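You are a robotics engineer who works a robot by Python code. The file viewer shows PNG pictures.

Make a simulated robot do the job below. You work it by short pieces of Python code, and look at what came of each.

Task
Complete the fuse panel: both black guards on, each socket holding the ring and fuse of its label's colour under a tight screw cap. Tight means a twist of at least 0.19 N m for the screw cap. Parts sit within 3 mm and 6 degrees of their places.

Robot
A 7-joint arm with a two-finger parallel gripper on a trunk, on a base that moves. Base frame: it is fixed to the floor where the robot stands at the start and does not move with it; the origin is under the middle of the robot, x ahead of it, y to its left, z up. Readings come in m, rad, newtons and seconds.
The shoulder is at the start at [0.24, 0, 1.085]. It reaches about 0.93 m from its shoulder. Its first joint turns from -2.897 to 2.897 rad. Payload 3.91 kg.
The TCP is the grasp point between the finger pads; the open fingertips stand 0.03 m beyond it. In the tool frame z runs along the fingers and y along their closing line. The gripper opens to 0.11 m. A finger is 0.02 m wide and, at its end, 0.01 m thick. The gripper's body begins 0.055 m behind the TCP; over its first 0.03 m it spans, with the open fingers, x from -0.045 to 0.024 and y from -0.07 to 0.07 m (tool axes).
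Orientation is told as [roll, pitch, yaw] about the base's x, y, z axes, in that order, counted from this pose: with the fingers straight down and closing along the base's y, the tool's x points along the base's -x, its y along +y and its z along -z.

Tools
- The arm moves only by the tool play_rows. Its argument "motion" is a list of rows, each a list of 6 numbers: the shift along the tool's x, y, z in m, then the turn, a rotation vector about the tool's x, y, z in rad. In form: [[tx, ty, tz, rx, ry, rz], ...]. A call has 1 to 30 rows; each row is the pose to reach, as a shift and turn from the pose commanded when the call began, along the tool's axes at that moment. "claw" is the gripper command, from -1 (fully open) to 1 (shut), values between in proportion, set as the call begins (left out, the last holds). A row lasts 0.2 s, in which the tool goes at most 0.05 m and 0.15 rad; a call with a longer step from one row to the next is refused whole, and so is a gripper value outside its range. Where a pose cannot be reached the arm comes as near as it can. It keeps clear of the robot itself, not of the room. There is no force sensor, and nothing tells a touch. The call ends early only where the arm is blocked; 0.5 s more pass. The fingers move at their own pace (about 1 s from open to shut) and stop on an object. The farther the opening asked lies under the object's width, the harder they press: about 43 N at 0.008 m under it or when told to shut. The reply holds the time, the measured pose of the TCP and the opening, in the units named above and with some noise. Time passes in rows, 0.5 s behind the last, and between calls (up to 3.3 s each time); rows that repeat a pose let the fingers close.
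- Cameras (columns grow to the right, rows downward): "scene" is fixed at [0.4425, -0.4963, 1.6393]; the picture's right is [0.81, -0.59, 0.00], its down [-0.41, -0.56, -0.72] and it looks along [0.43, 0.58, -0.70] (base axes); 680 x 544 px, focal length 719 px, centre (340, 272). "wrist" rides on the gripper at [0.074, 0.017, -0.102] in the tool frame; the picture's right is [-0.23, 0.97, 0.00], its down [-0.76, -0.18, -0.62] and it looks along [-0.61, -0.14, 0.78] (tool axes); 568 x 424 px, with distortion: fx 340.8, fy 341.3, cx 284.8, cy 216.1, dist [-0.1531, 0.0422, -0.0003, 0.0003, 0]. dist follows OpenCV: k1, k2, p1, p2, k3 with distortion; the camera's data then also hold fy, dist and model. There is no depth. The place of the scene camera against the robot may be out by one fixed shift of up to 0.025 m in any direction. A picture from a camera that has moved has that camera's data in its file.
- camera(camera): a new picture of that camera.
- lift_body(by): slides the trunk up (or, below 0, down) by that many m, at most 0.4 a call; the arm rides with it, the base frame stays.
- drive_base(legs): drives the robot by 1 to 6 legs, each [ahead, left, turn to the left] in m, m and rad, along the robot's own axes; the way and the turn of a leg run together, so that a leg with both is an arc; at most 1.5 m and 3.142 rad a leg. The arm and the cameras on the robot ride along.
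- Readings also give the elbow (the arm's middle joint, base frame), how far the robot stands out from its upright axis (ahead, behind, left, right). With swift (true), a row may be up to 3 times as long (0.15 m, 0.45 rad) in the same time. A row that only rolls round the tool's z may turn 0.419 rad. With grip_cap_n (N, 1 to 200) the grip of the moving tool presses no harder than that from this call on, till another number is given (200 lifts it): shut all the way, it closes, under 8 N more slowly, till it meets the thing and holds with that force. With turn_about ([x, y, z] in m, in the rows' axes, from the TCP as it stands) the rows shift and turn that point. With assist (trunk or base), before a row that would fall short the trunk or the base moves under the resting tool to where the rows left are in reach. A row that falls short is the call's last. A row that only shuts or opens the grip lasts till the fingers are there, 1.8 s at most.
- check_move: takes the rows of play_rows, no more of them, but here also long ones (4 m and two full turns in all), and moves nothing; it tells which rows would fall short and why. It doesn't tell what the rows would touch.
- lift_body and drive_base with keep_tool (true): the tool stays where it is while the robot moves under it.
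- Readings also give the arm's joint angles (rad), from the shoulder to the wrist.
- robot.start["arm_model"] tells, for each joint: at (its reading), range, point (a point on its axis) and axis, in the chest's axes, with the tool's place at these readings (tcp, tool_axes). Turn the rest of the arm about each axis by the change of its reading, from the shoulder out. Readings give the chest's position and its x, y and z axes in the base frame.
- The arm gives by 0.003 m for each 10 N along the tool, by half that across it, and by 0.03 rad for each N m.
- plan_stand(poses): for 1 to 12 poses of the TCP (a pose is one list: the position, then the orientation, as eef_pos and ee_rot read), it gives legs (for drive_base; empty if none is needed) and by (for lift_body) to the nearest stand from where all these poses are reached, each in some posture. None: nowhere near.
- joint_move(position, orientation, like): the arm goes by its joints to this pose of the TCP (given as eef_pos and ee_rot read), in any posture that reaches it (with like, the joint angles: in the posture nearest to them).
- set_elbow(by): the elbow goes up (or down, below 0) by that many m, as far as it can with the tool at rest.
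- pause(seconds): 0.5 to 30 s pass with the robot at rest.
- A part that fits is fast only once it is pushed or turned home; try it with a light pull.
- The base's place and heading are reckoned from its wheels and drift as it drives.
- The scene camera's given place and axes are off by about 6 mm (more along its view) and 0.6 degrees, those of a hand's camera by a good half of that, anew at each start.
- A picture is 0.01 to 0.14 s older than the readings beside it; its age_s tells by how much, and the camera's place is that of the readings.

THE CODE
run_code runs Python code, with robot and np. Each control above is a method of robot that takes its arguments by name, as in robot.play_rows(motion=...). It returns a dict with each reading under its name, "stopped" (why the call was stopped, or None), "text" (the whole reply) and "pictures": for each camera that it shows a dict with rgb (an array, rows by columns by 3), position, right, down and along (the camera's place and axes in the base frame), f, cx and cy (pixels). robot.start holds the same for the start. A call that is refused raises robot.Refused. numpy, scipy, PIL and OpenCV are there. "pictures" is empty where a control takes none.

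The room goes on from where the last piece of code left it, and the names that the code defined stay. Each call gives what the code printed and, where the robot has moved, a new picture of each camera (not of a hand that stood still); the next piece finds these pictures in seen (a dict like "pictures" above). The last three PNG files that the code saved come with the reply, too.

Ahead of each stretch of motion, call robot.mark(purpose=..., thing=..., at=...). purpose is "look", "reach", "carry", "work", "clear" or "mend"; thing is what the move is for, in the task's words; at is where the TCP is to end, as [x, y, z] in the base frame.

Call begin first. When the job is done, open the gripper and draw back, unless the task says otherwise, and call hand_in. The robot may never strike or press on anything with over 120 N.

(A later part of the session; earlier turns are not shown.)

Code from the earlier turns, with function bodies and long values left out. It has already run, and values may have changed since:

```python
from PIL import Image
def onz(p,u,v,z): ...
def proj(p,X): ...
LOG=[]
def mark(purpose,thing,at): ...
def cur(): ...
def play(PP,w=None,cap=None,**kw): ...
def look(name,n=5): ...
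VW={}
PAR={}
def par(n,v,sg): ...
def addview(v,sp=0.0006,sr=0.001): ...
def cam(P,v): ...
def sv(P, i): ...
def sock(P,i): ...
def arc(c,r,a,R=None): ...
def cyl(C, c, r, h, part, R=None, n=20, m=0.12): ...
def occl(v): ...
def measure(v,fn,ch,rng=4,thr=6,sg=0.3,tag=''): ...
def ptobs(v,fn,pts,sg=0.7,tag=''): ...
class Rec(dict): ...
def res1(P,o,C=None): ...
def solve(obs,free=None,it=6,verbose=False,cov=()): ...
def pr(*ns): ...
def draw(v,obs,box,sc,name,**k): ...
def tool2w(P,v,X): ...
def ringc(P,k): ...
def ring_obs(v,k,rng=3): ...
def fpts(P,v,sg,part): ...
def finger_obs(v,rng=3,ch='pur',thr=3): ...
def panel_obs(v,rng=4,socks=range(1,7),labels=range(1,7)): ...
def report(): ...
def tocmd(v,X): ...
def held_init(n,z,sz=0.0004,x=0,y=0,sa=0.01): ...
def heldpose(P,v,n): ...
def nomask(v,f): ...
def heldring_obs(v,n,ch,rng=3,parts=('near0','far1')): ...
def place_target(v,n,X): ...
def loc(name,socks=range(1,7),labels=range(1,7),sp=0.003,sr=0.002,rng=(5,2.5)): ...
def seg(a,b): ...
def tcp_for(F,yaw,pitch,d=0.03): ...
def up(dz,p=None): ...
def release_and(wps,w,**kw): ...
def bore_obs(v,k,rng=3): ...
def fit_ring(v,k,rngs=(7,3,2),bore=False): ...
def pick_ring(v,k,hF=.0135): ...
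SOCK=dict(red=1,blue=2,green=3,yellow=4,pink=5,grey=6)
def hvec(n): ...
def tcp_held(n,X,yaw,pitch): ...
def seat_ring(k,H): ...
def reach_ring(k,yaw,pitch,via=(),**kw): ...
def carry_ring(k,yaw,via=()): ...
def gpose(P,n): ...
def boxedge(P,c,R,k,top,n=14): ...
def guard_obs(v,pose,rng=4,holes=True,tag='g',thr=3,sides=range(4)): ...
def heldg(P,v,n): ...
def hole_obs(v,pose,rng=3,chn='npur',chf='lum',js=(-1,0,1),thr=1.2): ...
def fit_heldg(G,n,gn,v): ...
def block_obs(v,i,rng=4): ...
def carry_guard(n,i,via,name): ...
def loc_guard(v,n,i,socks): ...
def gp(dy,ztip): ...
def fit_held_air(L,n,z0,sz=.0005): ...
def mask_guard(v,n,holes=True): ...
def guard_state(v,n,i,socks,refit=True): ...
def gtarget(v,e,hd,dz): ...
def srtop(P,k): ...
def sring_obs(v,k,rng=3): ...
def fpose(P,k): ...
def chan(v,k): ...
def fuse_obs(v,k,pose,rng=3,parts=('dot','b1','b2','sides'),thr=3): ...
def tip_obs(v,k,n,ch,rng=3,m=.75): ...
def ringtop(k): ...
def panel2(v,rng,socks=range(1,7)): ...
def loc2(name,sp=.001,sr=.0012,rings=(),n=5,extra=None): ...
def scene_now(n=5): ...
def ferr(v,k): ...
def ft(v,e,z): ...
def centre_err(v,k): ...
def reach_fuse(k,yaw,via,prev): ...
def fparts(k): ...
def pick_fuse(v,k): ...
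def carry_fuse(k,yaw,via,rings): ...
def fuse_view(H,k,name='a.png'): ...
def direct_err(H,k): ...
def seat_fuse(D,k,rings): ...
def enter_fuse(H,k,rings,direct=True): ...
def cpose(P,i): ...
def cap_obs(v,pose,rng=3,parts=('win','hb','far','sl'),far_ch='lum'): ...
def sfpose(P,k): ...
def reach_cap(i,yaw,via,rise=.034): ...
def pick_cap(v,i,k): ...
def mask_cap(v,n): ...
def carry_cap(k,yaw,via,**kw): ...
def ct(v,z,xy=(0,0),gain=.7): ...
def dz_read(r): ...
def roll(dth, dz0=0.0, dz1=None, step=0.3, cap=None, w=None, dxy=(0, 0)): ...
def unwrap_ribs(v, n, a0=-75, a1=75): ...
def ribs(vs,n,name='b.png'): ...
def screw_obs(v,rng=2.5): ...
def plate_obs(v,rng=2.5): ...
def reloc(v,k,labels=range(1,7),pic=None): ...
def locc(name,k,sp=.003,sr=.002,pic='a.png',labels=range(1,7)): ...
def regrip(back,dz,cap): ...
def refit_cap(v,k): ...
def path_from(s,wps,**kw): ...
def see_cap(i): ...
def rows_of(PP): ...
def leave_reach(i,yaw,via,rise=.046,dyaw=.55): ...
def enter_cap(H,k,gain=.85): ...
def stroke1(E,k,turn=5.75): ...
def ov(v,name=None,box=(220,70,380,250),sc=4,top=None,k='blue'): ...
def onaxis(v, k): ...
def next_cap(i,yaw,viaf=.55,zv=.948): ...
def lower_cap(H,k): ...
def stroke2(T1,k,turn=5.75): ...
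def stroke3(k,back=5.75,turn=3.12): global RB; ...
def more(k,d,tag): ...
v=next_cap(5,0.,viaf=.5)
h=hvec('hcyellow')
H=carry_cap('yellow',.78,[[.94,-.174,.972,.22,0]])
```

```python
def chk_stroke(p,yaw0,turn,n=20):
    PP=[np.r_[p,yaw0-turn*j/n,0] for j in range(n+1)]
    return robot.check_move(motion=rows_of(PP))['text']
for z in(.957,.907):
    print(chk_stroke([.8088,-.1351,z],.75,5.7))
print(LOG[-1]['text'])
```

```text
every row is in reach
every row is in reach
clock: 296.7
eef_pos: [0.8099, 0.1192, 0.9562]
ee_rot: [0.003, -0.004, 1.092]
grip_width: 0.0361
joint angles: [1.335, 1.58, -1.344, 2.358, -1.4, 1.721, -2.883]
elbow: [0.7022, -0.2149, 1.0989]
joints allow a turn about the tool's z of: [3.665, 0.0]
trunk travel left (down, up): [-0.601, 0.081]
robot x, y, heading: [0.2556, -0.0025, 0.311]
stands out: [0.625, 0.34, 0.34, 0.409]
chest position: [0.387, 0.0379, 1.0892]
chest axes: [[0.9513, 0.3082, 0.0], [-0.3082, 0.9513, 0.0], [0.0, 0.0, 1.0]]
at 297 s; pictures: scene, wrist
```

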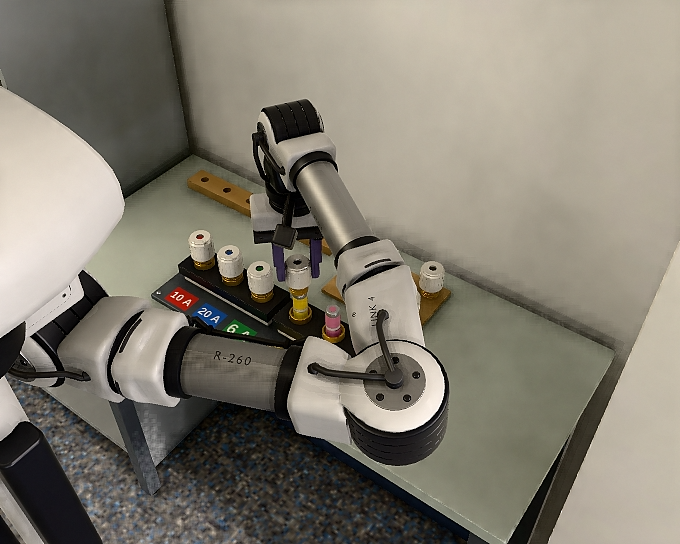

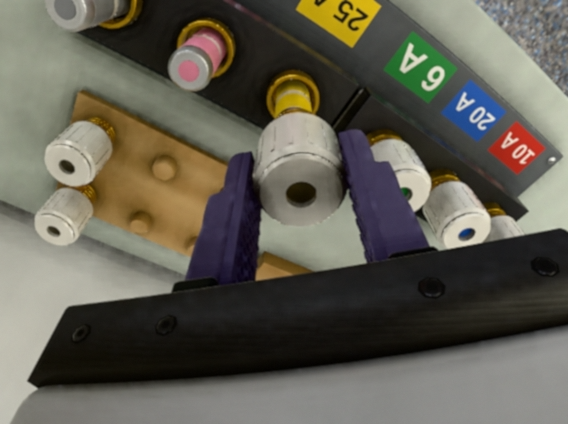

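```python
def enter_cap(H,k,gain=.5):
    xy=(sfpose(PAR,k)[0]-sock(PAR,SOCK[k]))[:2]*.5
    dy=min(0,H['q'][6]+2.865)
    play([ct(H,z,xy,gain)+[0,0,0,dy,0] for z in(.0565,.052,.047)])
    D=locc('c'+k+'D',k); assert D['bot'][2]<.049; return D
E=lower_cap(H,'yellow'); print([l for l in LOG[-1]['text'].split('\n') if 'allow' in l]); print(chk_stroke(cur()[:3]-[0,0,.007],cur()[3],5.75))
```

```text
t 297.6 stop None cmd [ 0.809  -0.1354  0.946   0.762   0.    ] d_mm [0.  0.3 0.2] drot [ 0.005 -0.001  0.002] w 0.0361
   q [1.339, 1.567, -1.374, 2.363, -1.429, 1.707, -2.869] elb [ 0.593 -0.424  1.093] chest z 1.0892
cyellowD tool-cmd mm [-0.22  0.13 -0.46] rot mrad [ 5.1 -0.   0. ] sd [0.25, 0.14, 0.24, 0.52] rms 0.15
   cap res [('win', 0.02), ('hb', -0.22)] top [ -0.01  -0.15 101.2 ] sleeve end [ 0.16  0.28 47.2 ]
t 298.5 stop None cmd [ 0.8089 -0.1356  0.9128  0.762   0.    ] d_mm [-0.4  0.3 -0.4] drot [ 0.005 -0.001  0.002] w 0.0361
   q [1.349, 1.529, -1.466, 2.375, -1.52, 1.67, -2.876] elb [ 0.596 -0.426  1.08 ] chest z 1.0892
cyellowE tool-cmd mm [ 0.08 -0.34 -1.2 ] rot mrad [ 6.6  1.4 -0.3] sd [0.19, 0.1, 0.2, 0.46] rms 0.13
   cap res [('win', -0.16), ('hb', 0.15)] top [ 0.19 -0.79 67.26] sleeve end [ 0.29 -0.27 13.26]
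[0.899  0.8988] 0.899547430381142
["joints allow a turn about the tool's z of: [5.934, 0.0]"]
every row is in reach
at 299 s; pictures: scene, wrist, a.png
```

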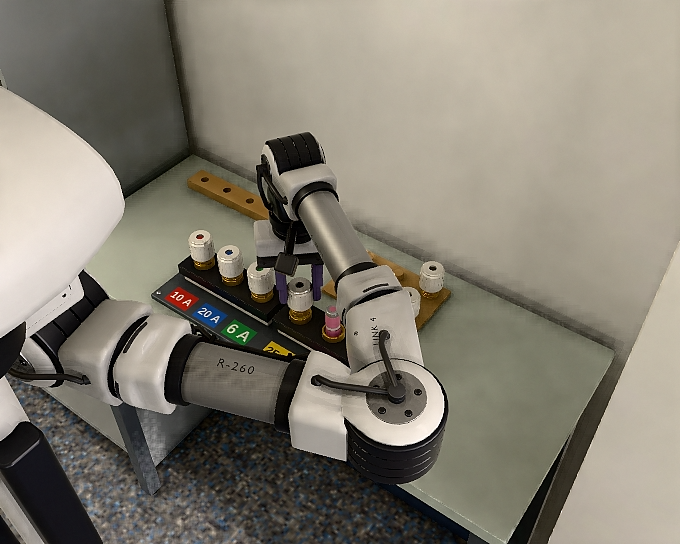

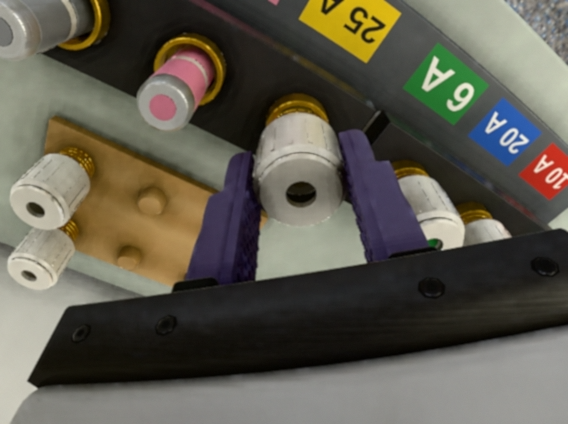

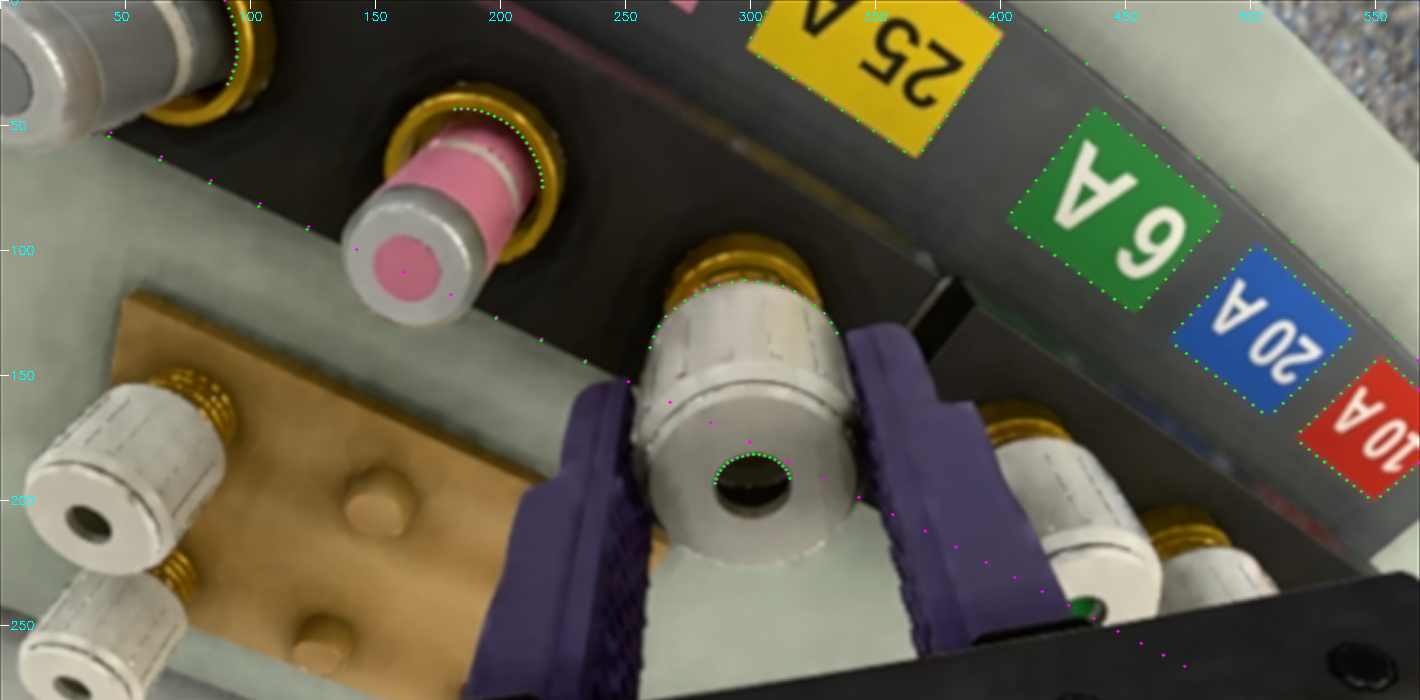

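```python
T1=stroke1(E,'yellow'); assert .0615<T1['top'][2]<.064 and abs(T1['drot'][2])<.012
T2=stroke2(T1,'yellow')
```

```text
t 299.0 stop None cmd [ 0.8087 -0.1354  0.9079  0.762   0.    ] d_mm [-0.3  0.2  1.9] drot [ 0.006 -0.002  0.002] w 0.0361
   q [1.349, 1.527, -1.471, 2.377, -1.527, 1.667, -2.876] elb [ 0.595 -0.426  1.077] chest z 1.0895
t 303.8 stop None cmd [ 0.8087 -0.1354  0.905  -4.988   0.    ] d_mm [0.8 0.2 2. ] drot [0.002 0.002 0.006] w 0.0362
   q [1.358, 1.733, -1.555, 2.377, -1.443, 1.463, 2.854] elb [ 0.591 -0.422  1.145] chest z 1.0865
cyellowT1 tool-cmd mm [-0.    0.4   1.94] rot mrad [1.7 2.7 7.9] sd [0.18, 0.12, 0.23, 0.7] rms 0.08
   cap res [('win', 0.33), ('hb', -0.17)] top [ 0.13 -0.08 62.61] sleeve end [0.05 0.24 8.61]
unload 0.002209198378202604
t 304.6 stop None cmd [ 0.8087 -0.1354  0.9072 -4.988   0.    ] d_mm [ 1.3 -0.  -0.5] drot [0.002 0.003 0.003] w 0.0441
   q [1.36, 1.733, -1.557, 2.379, -1.445, 1.463, 2.857] elb [ 0.591 -0.422  1.145] chest z 1.0864
t 308.4 stop None cmd [ 0.8087 -0.1354  0.9072  0.762   0.    ] d_mm [ 1.1 -0.5 -0.2] drot [ 0.003 -0.003  0.001] w 0.0441
   q [1.351, 1.545, -1.471, 2.379, -1.515, 1.656, -2.876] elb [ 0.591 -0.426  1.078] chest z 1.0831
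t 309.3 stop None cmd [ 0.8087 -0.1354  0.9072  0.762   0.    ] d_mm [ 1.1 -0.5 -0.2] drot [ 0.003 -0.003  0.001] w 0.0363
   q [1.351, 1.545, -1.471, 2.379, -1.515, 1.656, -2.876] elb [ 0.593 -0.425  1.08 ] chest z 1.0831
t 314.1 stop None cmd [ 0.8087 -0.1354  0.9042 -4.988   0.    ] d_mm [ 0.4  0.1 -0.4] drot [ 0.002  0.001 -0.004] w 0.0363
   q [1.36, 1.719, -1.555, 2.377, -1.454, 1.473, 2.864] elb [ 0.589 -0.424  1.141] chest z 1.0854
cyellowT2 tool-cmd mm [-0.2  -0.41 -1.1 ] rot mrad [ 3.2  2.6 -1.9] sd [0.17, 0.12, 0.22, 0.68] rms 0.08
   cap res [('win', 1.39), ('hb', 1.84)] top [-0.07 -0.89 58.78] sleeve end [-0.15 -0.49  4.78]
   on axis: top [ 0.09 -0.09 59.57] in hand [-0.32  0.14  3.2 ]
at 314 s; pictures: scene, wrist, a.png
```

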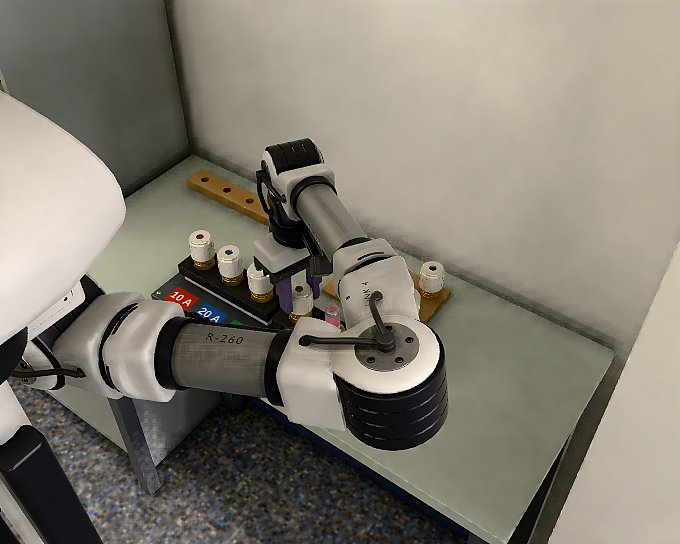

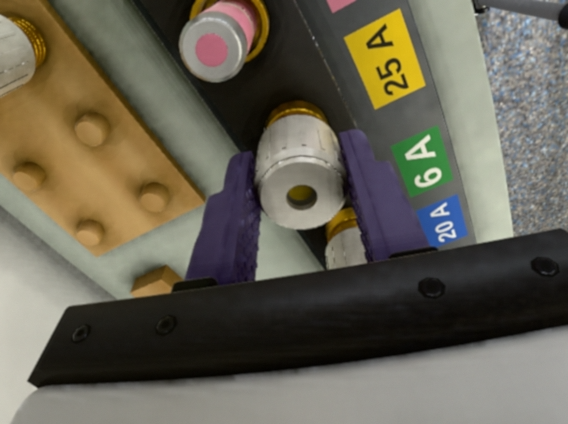

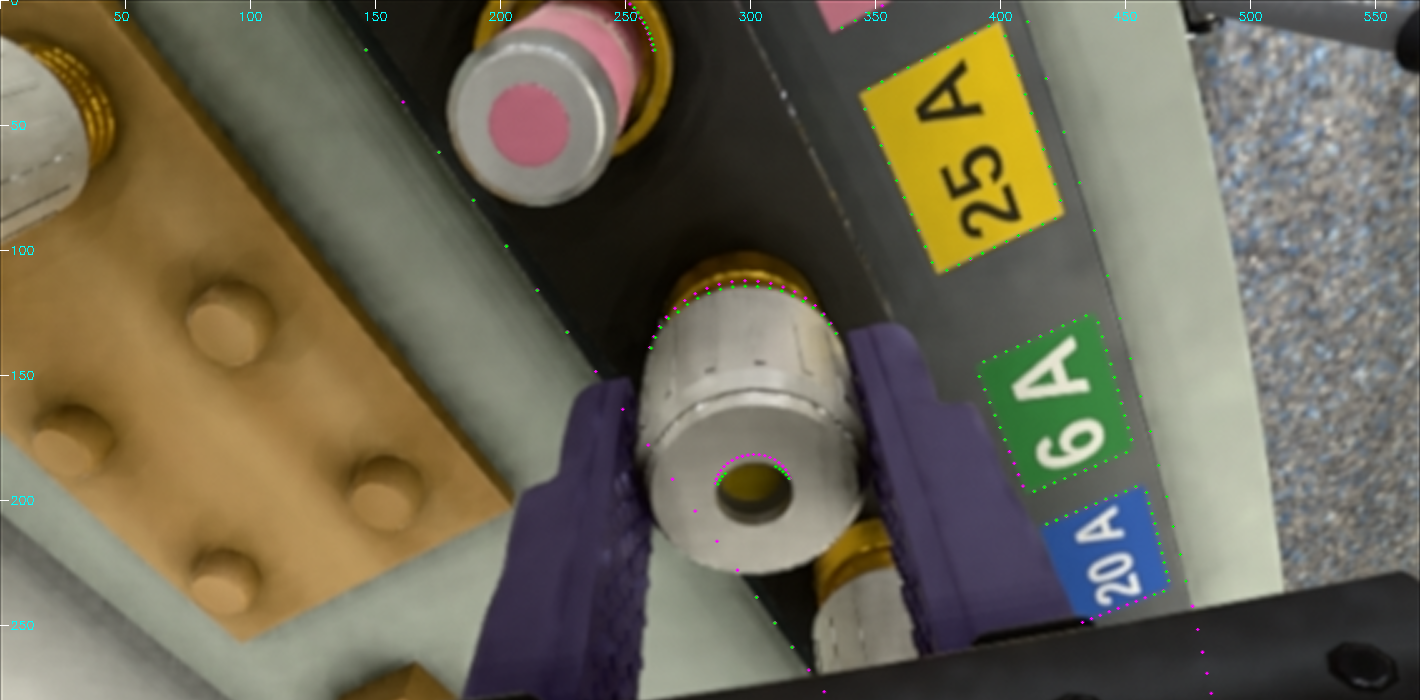

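```python
U0,U1=stroke3('yellow')
```

```text
t 315.0 stop None cmd [ 0.8087 -0.1354  0.9042 -4.988   0.    ] d_mm [ 0.4  0.1 -0.4] drot [ 0.002  0.001 -0.004] w 0.0442
   q [1.36, 1.719, -1.555, 2.379, -1.454, 1.473, 2.864] elb [ 0.588 -0.421  1.136] chest z 1.0854
t 318.9 stop None cmd [ 0.8087 -0.1354  0.9042  0.762   0.    ] d_mm [ 0.8 -0.3 -0.1] drot [0.004 0.001 0.004] w 0.0442
   q [1.353, 1.541, -1.489, 2.377, -1.531, 1.646, -2.88] elb [ 0.593 -0.426  1.08 ] chest z 1.0876
t 320.4 stop None cmd [ 0.8087 -0.1354  0.9042  0.762   0.    ] d_mm [ 0.3  0.2 -0. ] drot [0.005 0.002 0.004] w 0.0362
   q [1.351, 1.541, -1.489, 2.379, -1.529, 1.648, -2.878] elb [ 0.593 -0.423  1.079] chest z 1.0877
cyellowU0 tool-cmd mm [-0.41 -0.32 -0.87] rot mrad [3.  2.  4.3] sd [0.18, 0.09, 0.21, 0.47] rms 0.09
   cap res [('win', -0.41), ('hb', -0.53)] top [ 0.07 -0.01 59.8 ] sleeve end [0.13 0.31 5.8 ]
   on axis: top [-0.02 -0.07 59.6 ] in hand [-0.22  0.16  3.4 ]
t 323.9 stop None cmd [ 0.8087 -0.1354  0.9027 -2.358   0.    ] d_mm [-0.2  0.4 -0.7] drot [0.002 0.002 0.017] w 0.0361
   q [1.354, 1.623, -1.515, 2.379, -1.494, 1.571, 0.227] elb [ 0.591 -0.424  1.104] chest z 1.0839
cyellowU1 tool-cmd mm [-0.57 -0.29 -0.39] rot mrad [ 1.2  1.1 15.1] sd [0.18, 0.15, 0.12, 0.74] rms 0.19
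   cap res [('win', -1.49), ('hb', -1.49)] top [-0.26 -0.59 58.58] sleeve end [-0.49 -0.69  4.58]
   on axis: top [ 0.08 -0.13 58.18] in hand [0.35 0.08 3.8 ]
at 324 s; pictures: scene, wrist, a.png, b.png
```

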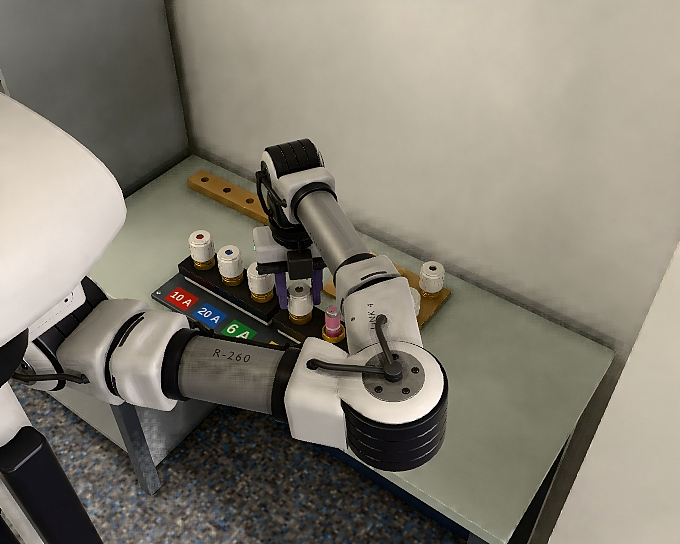

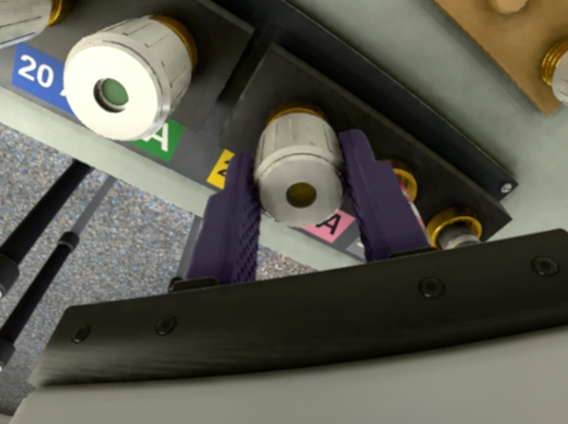

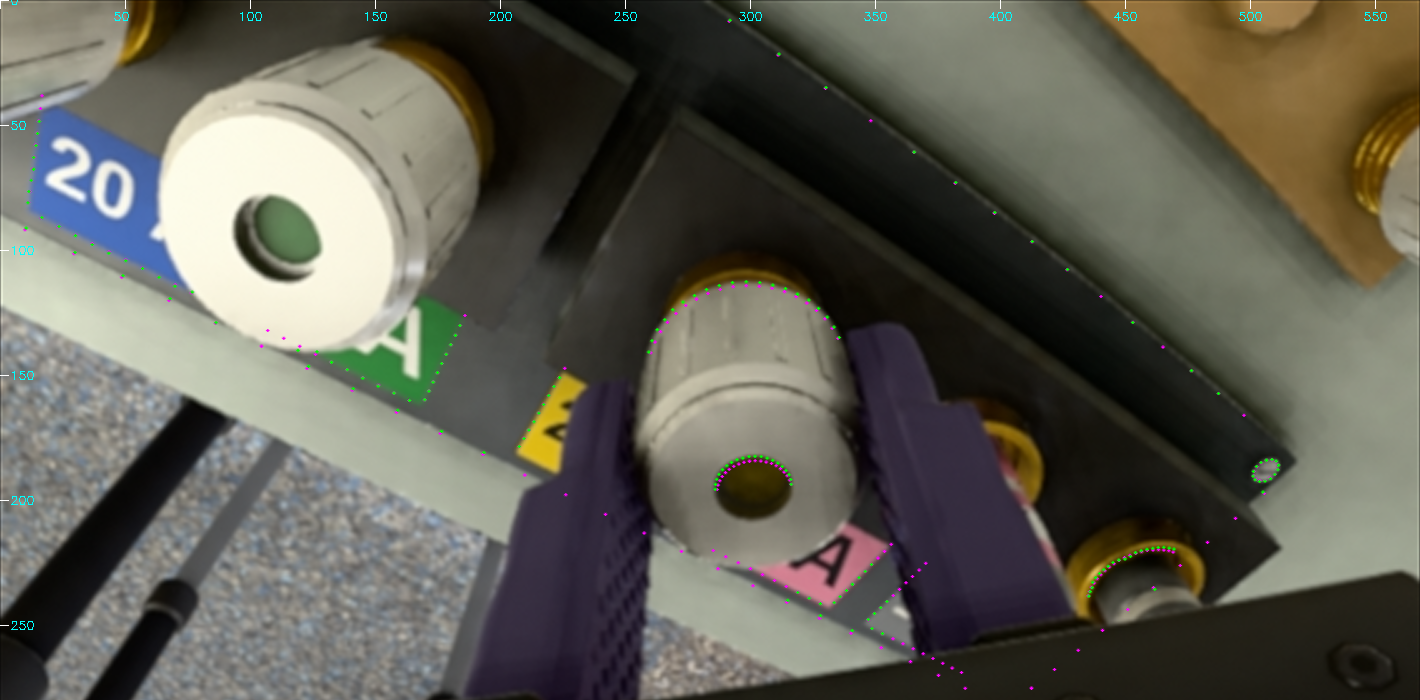

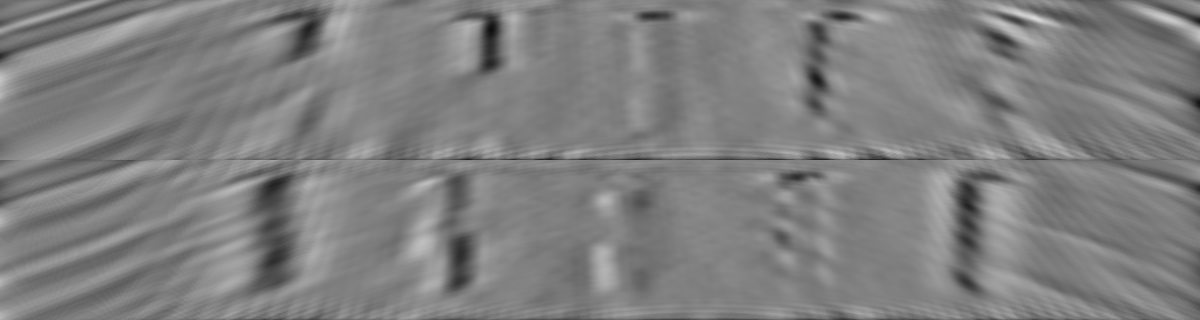

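```python
def release_cap():
    a=LOG[-1]; mark('clear','screw cap',up(.046)); b=play([cur()],w=0.045)
    sb=(a['ee_rot'][2]-b['ee_rot'][2]+np.pi)%(2*np.pi)-np.pi; sj=b['joint angles'][6]-a['joint angles'][6]
    print('spring-back',round(sb,4),round(sj,4)); return (sb+sj)/2
def next_cap(i,yaw,viaf=.55,zv=.948):
    s=cur(); c=cpose(PAR,i)[0]; a=s[3]+.5
    via=[[*(s[:2]+(c[:2]-s[:2])*viaf),zv,a+(yaw-.06-a)*max(viaf,.62),0]]
    PP,hv=leave_reach(i,yaw,via,dyaw=.5)
    t=robot.check_move(motion=rows_of(PP[:30]))['text']; assert 'every row' in t
    assert release_cap()>.008
    mark('reach','screw cap',up(-.035,hv)); play(PP); return see_cap(i)
v=next_cap(3,-.65)
```

```text
14 rows: every row is in reach
t 324.6 stop None cmd [ 0.8087 -0.1354  0.9027 -2.358   0.    ] d_mm [-0.3  0.4 -0.7] drot [0.    0.001 0.001] w 0.0451
   q [1.354, 1.623, -1.517, 2.379, -1.494, 1.571, 0.243] elb [ 0.591 -0.424  1.104] chest z 1.0839
spring-back 0.016 0.016
t 327.9 stop None cmd [ 0.9224 -0.2488  0.904  -0.65    0.    ] d_mm [-0.9  0.9 -1.1] drot [ 0.001 -0.005  0.003] w 0.0451
   q [1.318, 1.525, -1.475, 1.916, -1.583, 1.672, -1.897] elb [ 0.608 -0.421  1.07 ] chest z 1.0833
c3H/win n20 m-0.08 s0.06; c3H/hb n20 m-0.08 s0.09; c3H/far n17 m-0.20 s0.52
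moved [0.96 0.39 0.  ]
at 328 s; pictures: scene, wrist, a.png
```

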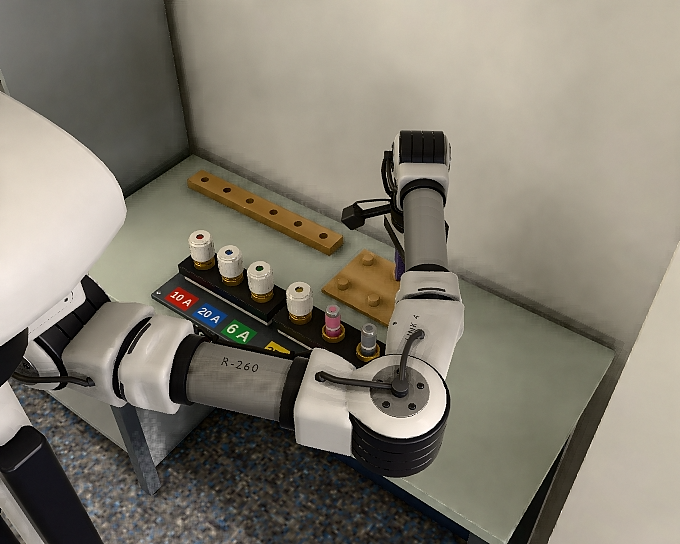

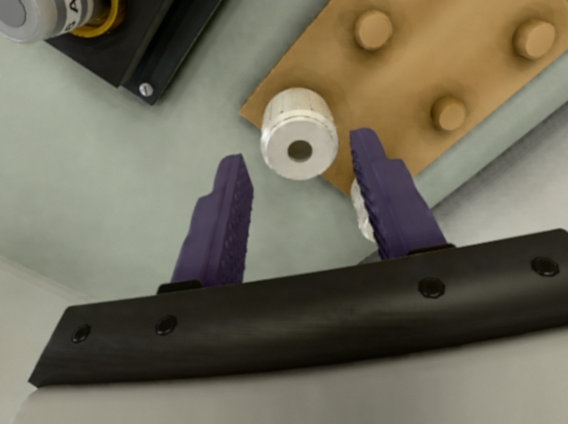

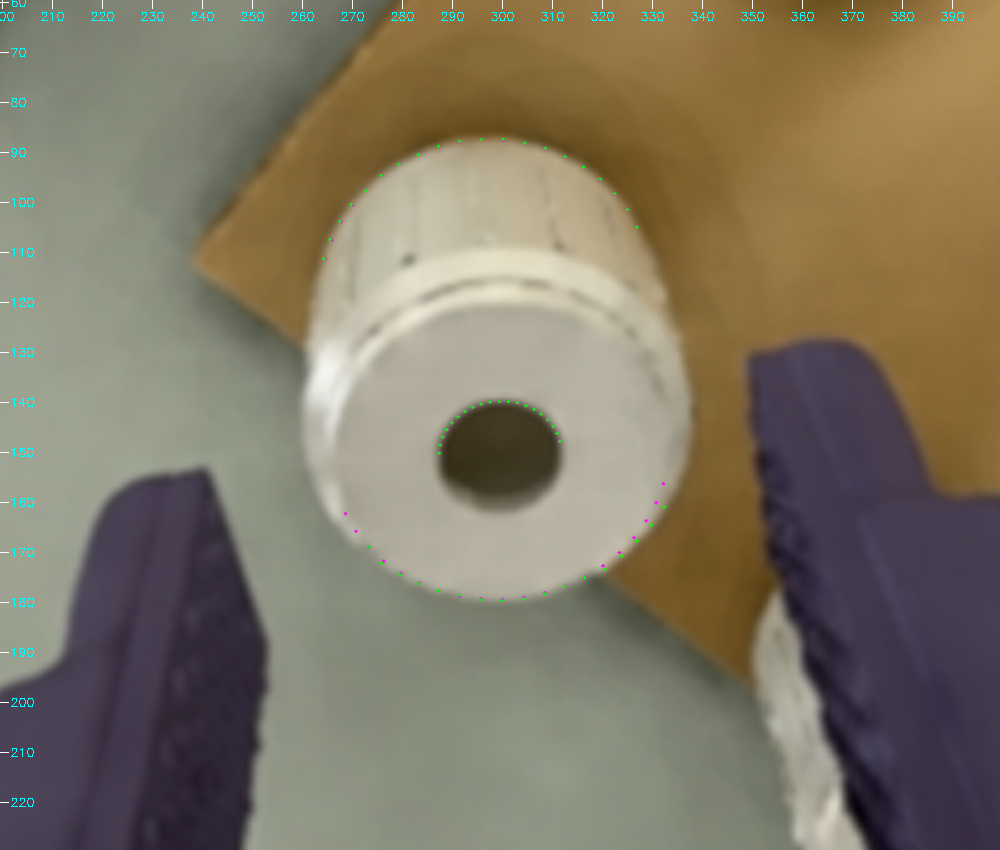

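```python
G=pick_cap(v,3,'pink'); h=hvec('hcpink'); assert abs(h[0])<.0015 and abs(h[1])<.001 and abs(h[2]-.004)<.002
H=carry_cap('pink',.53,[[.885,-.231,.972,-.05,0]])
```

```text
t 328.9 stop None cmd [ 0.9237 -0.2486  0.8673 -0.65    0.    ] d_mm [-0.6  0.1 -0.8] drot [0.001 0.    0.001] w 0.0451
   q [1.316, 1.484, -1.543, 1.909, -1.644, 1.625, -1.901] elb [ 0.605 -0.421  1.054] chest z 1.0834
t 330.3 stop None cmd [ 0.9237 -0.2486  0.8673 -0.65    0.    ] d_mm [-0.6  0.  -0.7] drot [0.001 0.    0.001] w 0.0359
   q [1.316, 1.484, -1.543, 1.909, -1.644, 1.625, -1.901] elb [ 0.605 -0.421  1.054] chest z 1.0834
c3G/win n20 m0.02 s0.20; c3G/hb n20 m-0.03 s0.11
prior [ 0.   -0.01  4.  ] [0.0015 0.0001 0.001 ]
hcpink.x=-0.03±0.21, hcpink.y=0.05±0.09, hcpink.z=3.78±0.35, hcpink.a=1.48±3.29, hcpink.b=3.00±3.52
12 rows: every row is in reach
t 333.1 stop None cmd [ 0.8087 -0.1954  0.9569  0.53    0.    ] d_mm [ 0.8  0.9 -0.6] drot [ 0.003 -0.003  0.002] w 0.0359
   q [1.482, 1.583, -1.326, 2.309, -1.395, 1.738, -2.827] elb [ 0.546 -0.438  1.094] chest z 1.0814
["joints allow a turn about the tool's z of: [4.014, -0.175]"]
cpinkP tool-cmd mm [-0.94  0.4   0.3 ] rot mrad [ 2.1 -2.7  1.1] sd [0.27, 0.16, 0.23, 0.46] rms 0.09
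   cap res [('win', 0.11), ('hb', -0.22)] top [ -0.93   0.4  113.1 ] sleeve end [-0.88  0.37 59.1 ]
at 333 s; pictures: scene, wrist, a.png
```

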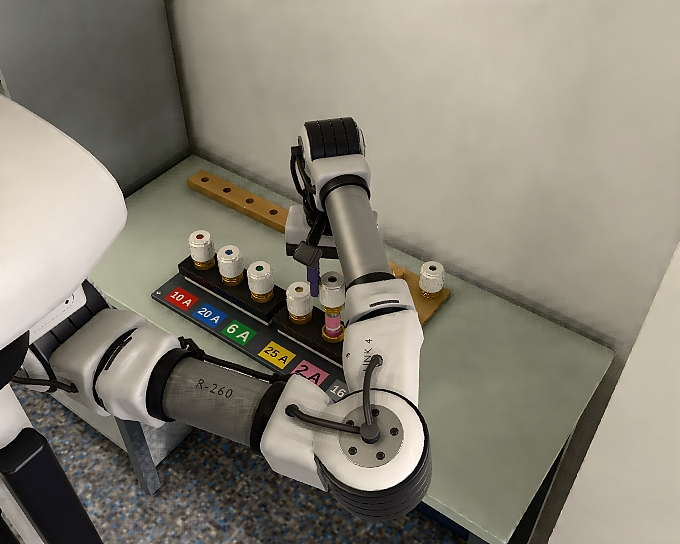

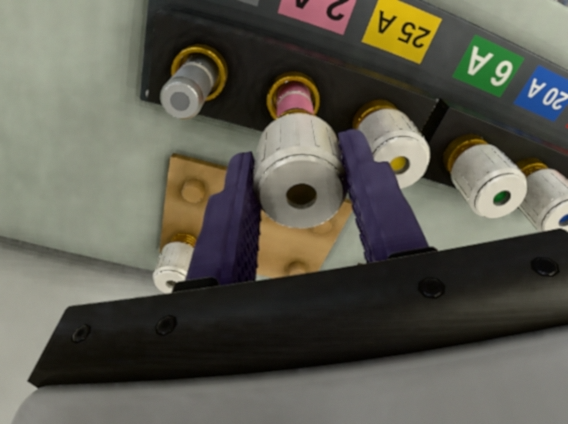

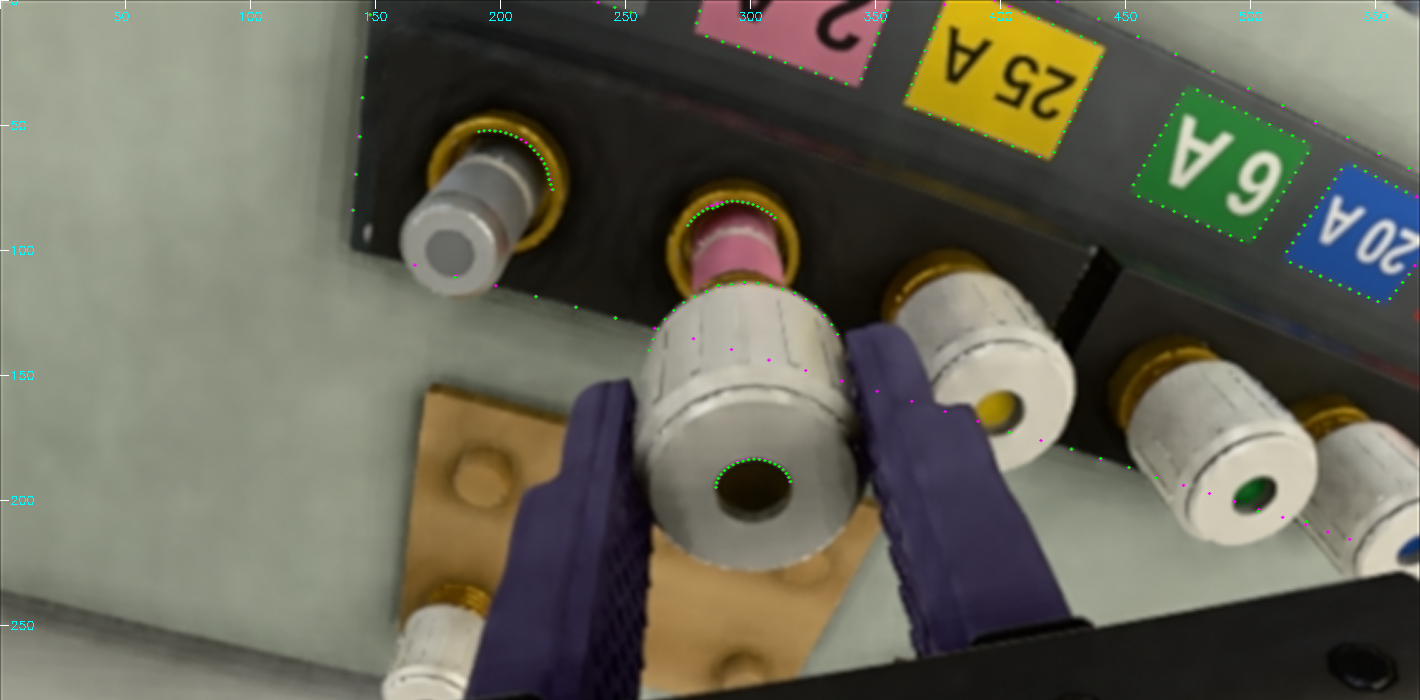

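```python
def fit_top(k,views,r0=.005):
    n='ft'+k; par(n+'.u',0,.002); par(n+'.v',0,.002); par(n+'.z',.0548,.003); par(n+'.r',r0,.001)
    c=lambda P:sock(P,SOCK[k])+np.array([P[n+'.u'],P[n+'.v'],P[n+'.z']])
    return n,c
from scipy.optimize import least_squares
def disc_pts(v,k,r=.005):
    C=cam(PAR,v); c=sock(PAR,SOCK[k])+[0,0,.0548]; p=proj(C,c)[0]; im=v['rgb'].astype(float)
    from scipy.ndimage import map_coordinates
    out=[]
    for a in np.linspace(0,6.28,36,endpoint=False):
        rr=np.linspace(.0025,.0068,44); X=c+np.c_[rr*np.cos(a),rr*np.sin(a),0*rr]; q=proj(C,X)
        g=map_coordinates(im[:,:,1],[q[:,1],q[:,0]],order=1); d=np.convolve(np.gradient(g),np.ones(5)/5,'same'); j=np.argmax(d[3:-3])+3
        out.append(q[j])
    return np.array(out)
for k,names in(('pink',['cyellowP','cyellowD','cyellowE','cyellowT2','cyellowT1']),('grey',['cpinkP','c3H'][:1]+['fgreyG'][:0])):
    P_=[(VW[n],disc_pts(VW[n],k)) for n in names]
    def res(x):
        c=sock(PAR,SOCK[k])+x[:3]; o=[]
        for v_,pts in P_:
            C=cam(PAR,v_); X=np.array([onz(C,*p,c[2]) for p in pts]); o.append(np.linalg.norm((X-c)[:,:2],axis=1)-x[3])
        return np.r_[np.concatenate(o)*1e3,(x[2]-.0548)*1e3*(10 if len(names)<2 else .1)]
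    s=least_squares(res,[0,0,.0548,.005],loss='soft_l1',f_scale=.2,x_scale=1e-3); print(k,(s.x*1e3).round(2),np.median(np.abs(s.fun)).round(3))
    if k=='pink': PAR['sf_pink.u'],PAR['sf_pink.v']=s.x[:2]
print(chk_stroke([.8087,-.1954,.907],.53,5.7))
```

```text
pink [-0.04  0.69 54.1   5.01] 0.085
grey [ 0.39  0.1  54.8   4.97] 0.081
every row is in reach
at 333 s; pictures: scene, wrist
```

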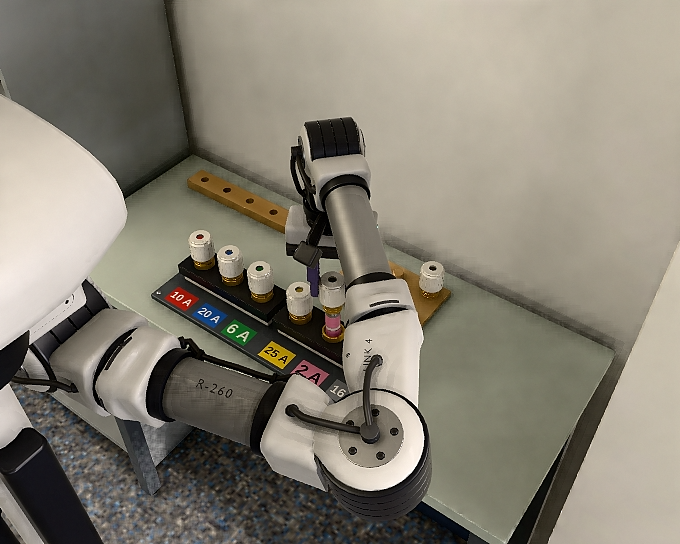

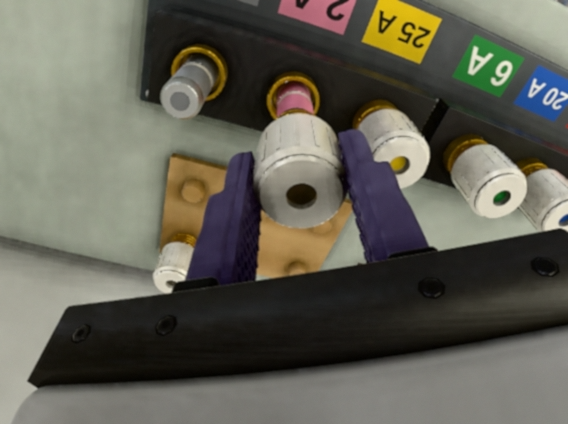

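```python
E=lower_cap(H,'pink'); print([l for l in LOG[-1]['text'].split('\n') if 'allow' in l]); print(chk_stroke(cur()[:3]-[0,0,.007],cur()[3],5.6))
```

```text
t 334.2 stop None cmd [ 0.8091 -0.1954  0.9448  0.53    0.    ] d_mm [-0.5 -1.  -1. ] drot [ 0.003 -0.003  0.002] w 0.0359
   q [1.487, 1.567, -1.361, 2.314, -1.429, 1.723, -2.831] elb [ 0.547 -0.441  1.086] chest z 1.0814
cpinkD tool-cmd mm [-0.78 -0.33 -0.83] rot mrad [ 2.6 -2.3 -0.2] sd [0.25, 0.16, 0.22, 0.46] rms 0.09
   cap res [('win', 0.13), ('hb', -0.19)] top [-0.34 -0.34 99.87] sleeve end [-0.31 -0.35 45.87]
t 335.2 stop None cmd [ 0.8093 -0.1952  0.913   0.53    0.    ] d_mm [-0.2  0.8 -0.7] drot [ 0.003 -0.003 -0.   ] w 0.0359
   q [1.494, 1.531, -1.442, 2.33, -1.51, 1.688, -2.833] elb [ 0.545 -0.441  1.075] chest z 1.0814
cpinkE tool-cmd mm [-1.24  0.14 -0.09] rot mrad [ 1.9 -3.2 -0.1] sd [0.2, 0.11, 0.18, 0.42] rms 0.09
   cap res [('win', 0.09), ('hb', -0.16)] top [-0.6   0.34 68.74] sleeve end [-0.53  0.29 14.74]
[0.8978 0.899 ] 0.8982294061671889
["joints allow a turn about the tool's z of: [5.76, -0.175]"]
every row is in reach
at 335 s; pictures: scene, wrist, a.png
```

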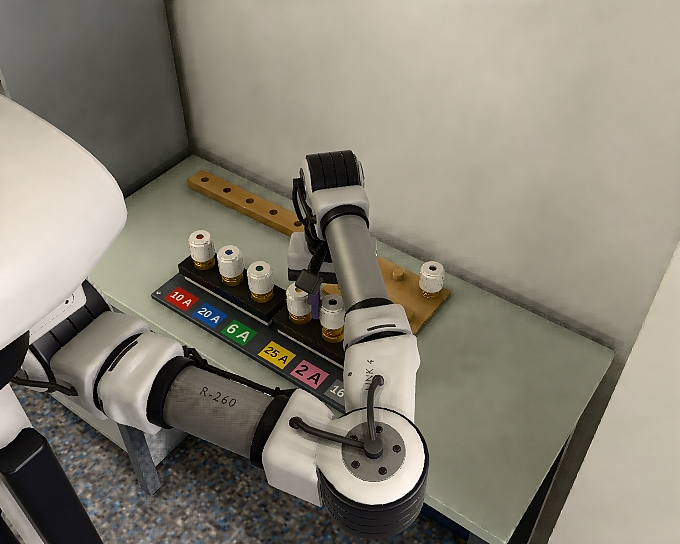

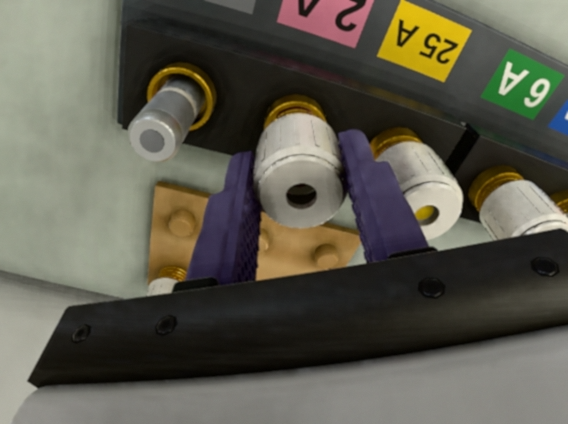

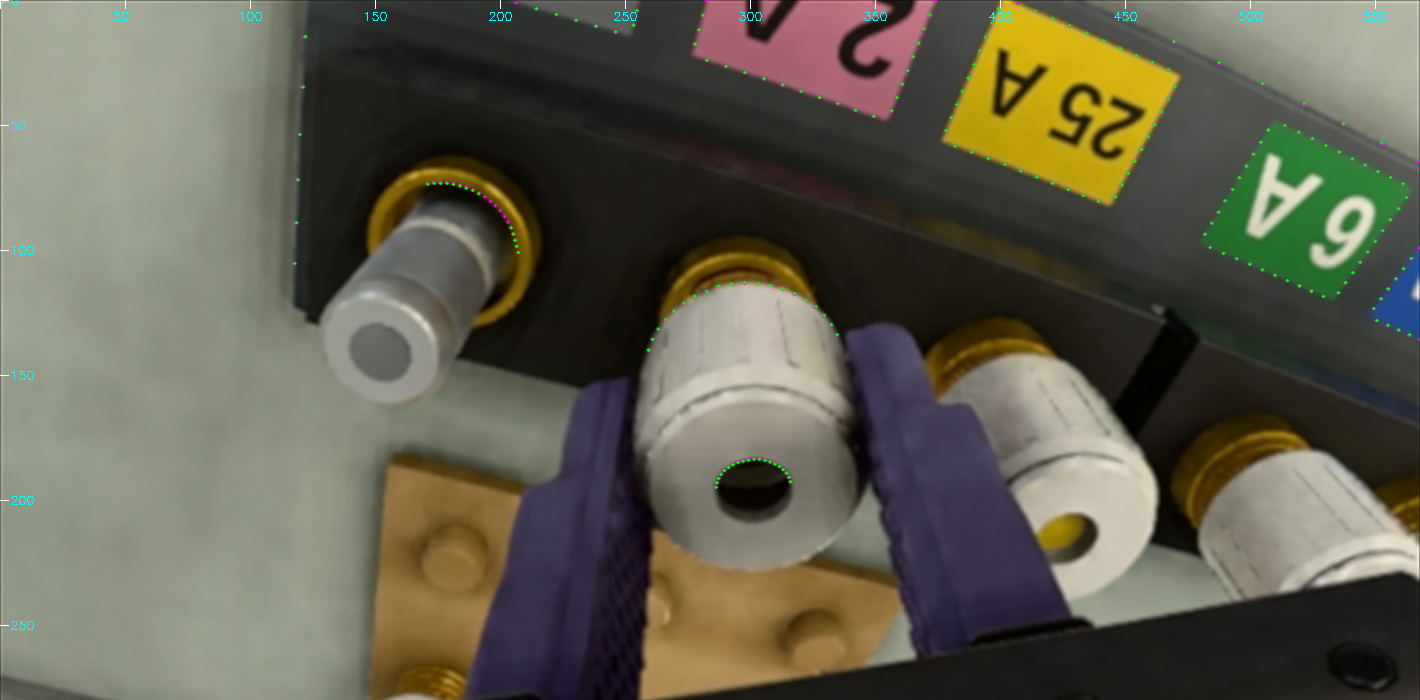

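```python
T1=stroke1(E,'pink',5.6); assert .0615<T1['top'][2]<.064 and abs(T1['drot'][2])<.012
T2=stroke2(T1,'pink',5.6)
```

```text
t 335.8 stop None cmd [ 0.8096 -0.1954  0.9071  0.53    0.    ] d_mm [-0.2  0.8  2.4] drot [ 0.003 -0.003 -0.   ] w 0.0359
   q [1.494, 1.527, -1.45, 2.328, -1.52, 1.684, -2.834] elb [ 0.545 -0.437  1.07 ] chest z 1.0817
t 340.5 stop None cmd [ 0.8096 -0.1954  0.9042 -5.07    0.    ] d_mm [-1.  1.  3.] drot [0.003 0.001 0.004] w 0.0356
   q [1.504, 1.695, -1.532, 2.328, -1.452, 1.513, 2.747] elb [ 0.538 -0.431  1.128] chest z 1.0814
cpinkT1 tool-cmd mm [-0.67  0.19  2.05] rot mrad [1.9 1.6 5.9] sd [0.18, 0.12, 0.22, 0.6] rms 0.09
   cap res [('win', 0.24), ('hb', -0.25)] top [ 0.22  0.21 62.16] sleeve end [0.15 0.13 8.16]
unload 0.0017630712917339757
t 341.3 stop None cmd [ 0.8096 -0.1954  0.906  -5.07    0.    ] d_mm [ 0.6 -0.4  0.3] drot [0.004 0.    0.002] w 0.0438
   q [1.506, 1.695, -1.534, 2.327, -1.454, 1.513, 2.749] elb [ 0.538 -0.431  1.128] chest z 1.0812
t 344.8 stop None cmd [ 0.8096 -0.1954  0.906   0.53    0.    ] d_mm [ 0.5  0.2 -0.1] drot [0.002 0.003 0.006] w 0.0438
   q [1.492, 1.545, -1.454, 2.325, -1.506, 1.674, -2.84] elb [ 0.544 -0.439  1.074] chest z 1.0765
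t 345.9 stop None cmd [ 0.8096 -0.1954  0.906   0.53    0.    ] d_mm [ 0.3  0.6 -0.6] drot [0.003 0.003 0.002] w 0.035
   q [1.491, 1.545, -1.456, 2.327, -1.508, 1.674, -2.834] elb [ 0.544 -0.439  1.074] chest z 1.0765
t 350.5 stop None cmd [ 0.8096 -0.1954  0.903  -5.07    0.    ] d_mm [ 0.   2.1 -0.5] drot [ 0.002  0.002 -0.001] w 0.035
   q [1.504, 1.782, -1.569, 2.328, -1.412, 1.429, 2.744] elb [ 0.538 -0.429  1.154] chest z 1.0773
cpinkT2 tool-cmd mm [-0.47  0.52 -0.91] rot mrad [ 1.2  3.2 -1.9] sd [0.17, 0.11, 0.22, 0.59] rms 0.08
   cap res [('win', 0.78), ('hb', 0.07)] top [ 0.42  0.54 57.96] sleeve end [0.26 0.42 3.96]
   on axis: top [ 0.07 -0.12 59.79] in hand [0.7  0.15 1.95]
at 350 s; pictures: scene, wrist, a.png
```

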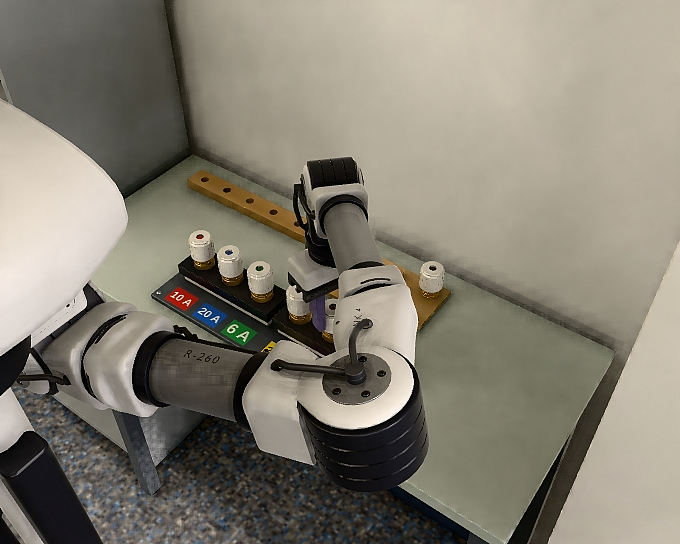

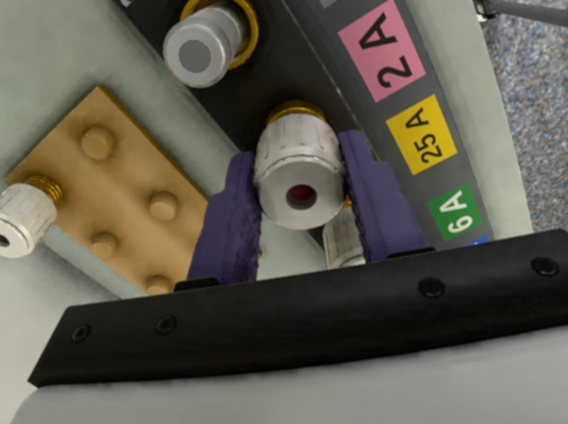

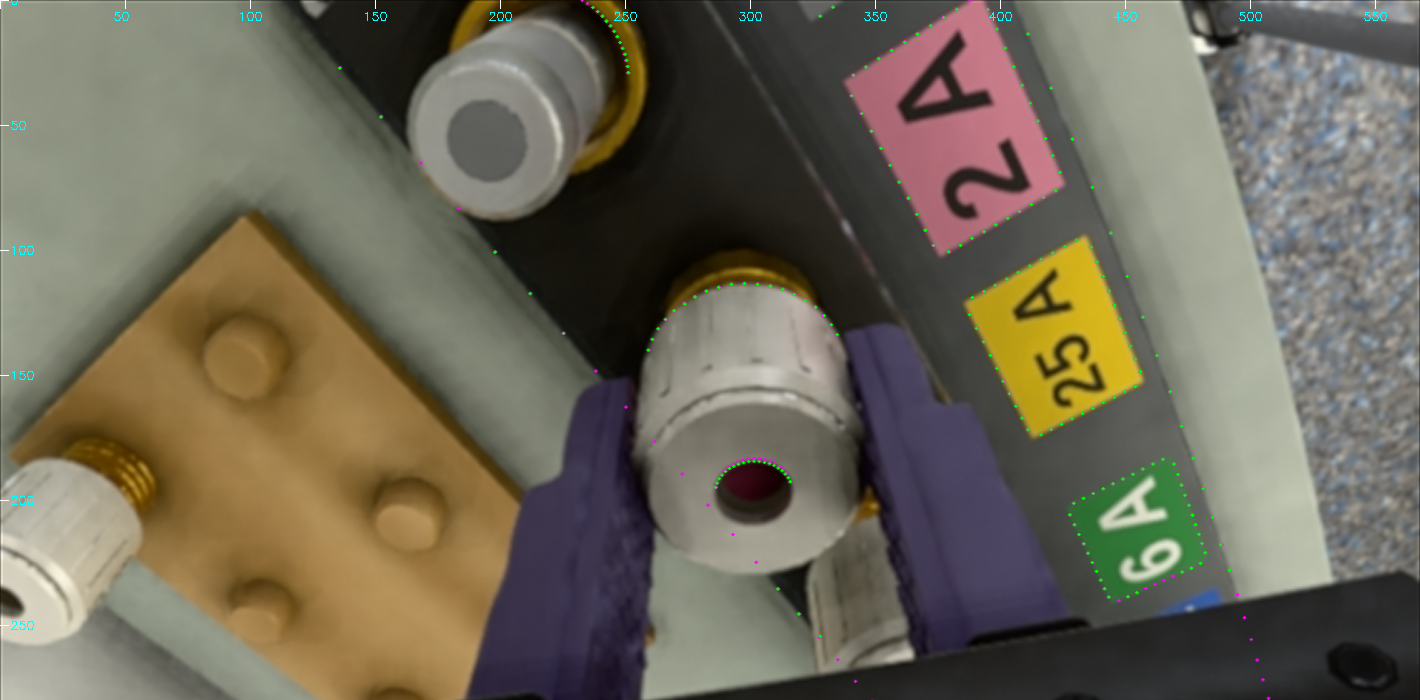

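```python
U0,U1=stroke3('pink',5.6,3.42)
```

```text
t 351.2 stop None cmd [ 0.8096 -0.1954  0.903  -5.07    0.    ] d_mm [-1.3 -0.3 -0.6] drot [0.    0.003 0.003] w 0.0442
   q [1.504, 1.782, -1.569, 2.327, -1.414, 1.429, 2.738] elb [ 0.538 -0.429  1.154] chest z 1.0772
t 354.8 stop None cmd [ 0.8096 -0.1954  0.903   0.53    0.    ] d_mm [-1.8 -0.1 -0.2] drot [ 0.002 -0.003  0.005] w 0.0442
   q [1.497, 1.564, -1.459, 2.328, -1.499, 1.653, -2.843] elb [ 0.542 -0.437  1.074] chest z 1.0727
t 356.2 stop None cmd [ 0.8096 -0.1954  0.903   0.53    0.    ] d_mm [-1.3  0.9 -0.6] drot [ 0.004 -0.    -0.001] w 0.0359
   q [1.497, 1.564, -1.459, 2.328, -1.497, 1.653, -2.836] elb [ 0.543 -0.439  1.072] chest z 1.0727
cpinkU0 tool-cmd mm [-0.71  0.08 -0.13] rot mrad [ 2.4 -2.  -1.6] sd [0.18, 0.1, 0.17, 0.46] rms 0.09
   cap res [('win', 0.19), ('hb', 0.42)] top [-0.45 -0.18 60.57] sleeve end [-0.44 -0.21  6.57]
   on axis: top [-0.12  0.   60.16] in hand [0.32 0.14 2.36]
t 359.8 stop None cmd [ 0.8096 -0.1954  0.9015 -2.89    0.    ] d_mm [ 0.7 -0.2 -0.9] drot [-0.001  0.001  0.019] w 0.0359
   q [1.504, 1.719, -1.522, 2.327, -1.429, 1.506, 0.552] elb [ 0.538 -0.433  1.127] chest z 1.0686
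cpinkU1 tool-cmd mm [-0.2   0.68  0.34] rot mrad [-1.   2.1 19. ] sd [0.19, 0.26, 0.18, 0.88] rms 0.29
   cap res [('win', 0.89), ('hb', 1.2)] top [ 1.08  0.6  59.13] sleeve end [1.1  0.66 5.13]
   on axis: top [ 0.23  0.32 58.53] in hand [-0.57  0.18  2.96]
at 360 s; pictures: scene, wrist, a.png, b.png
```

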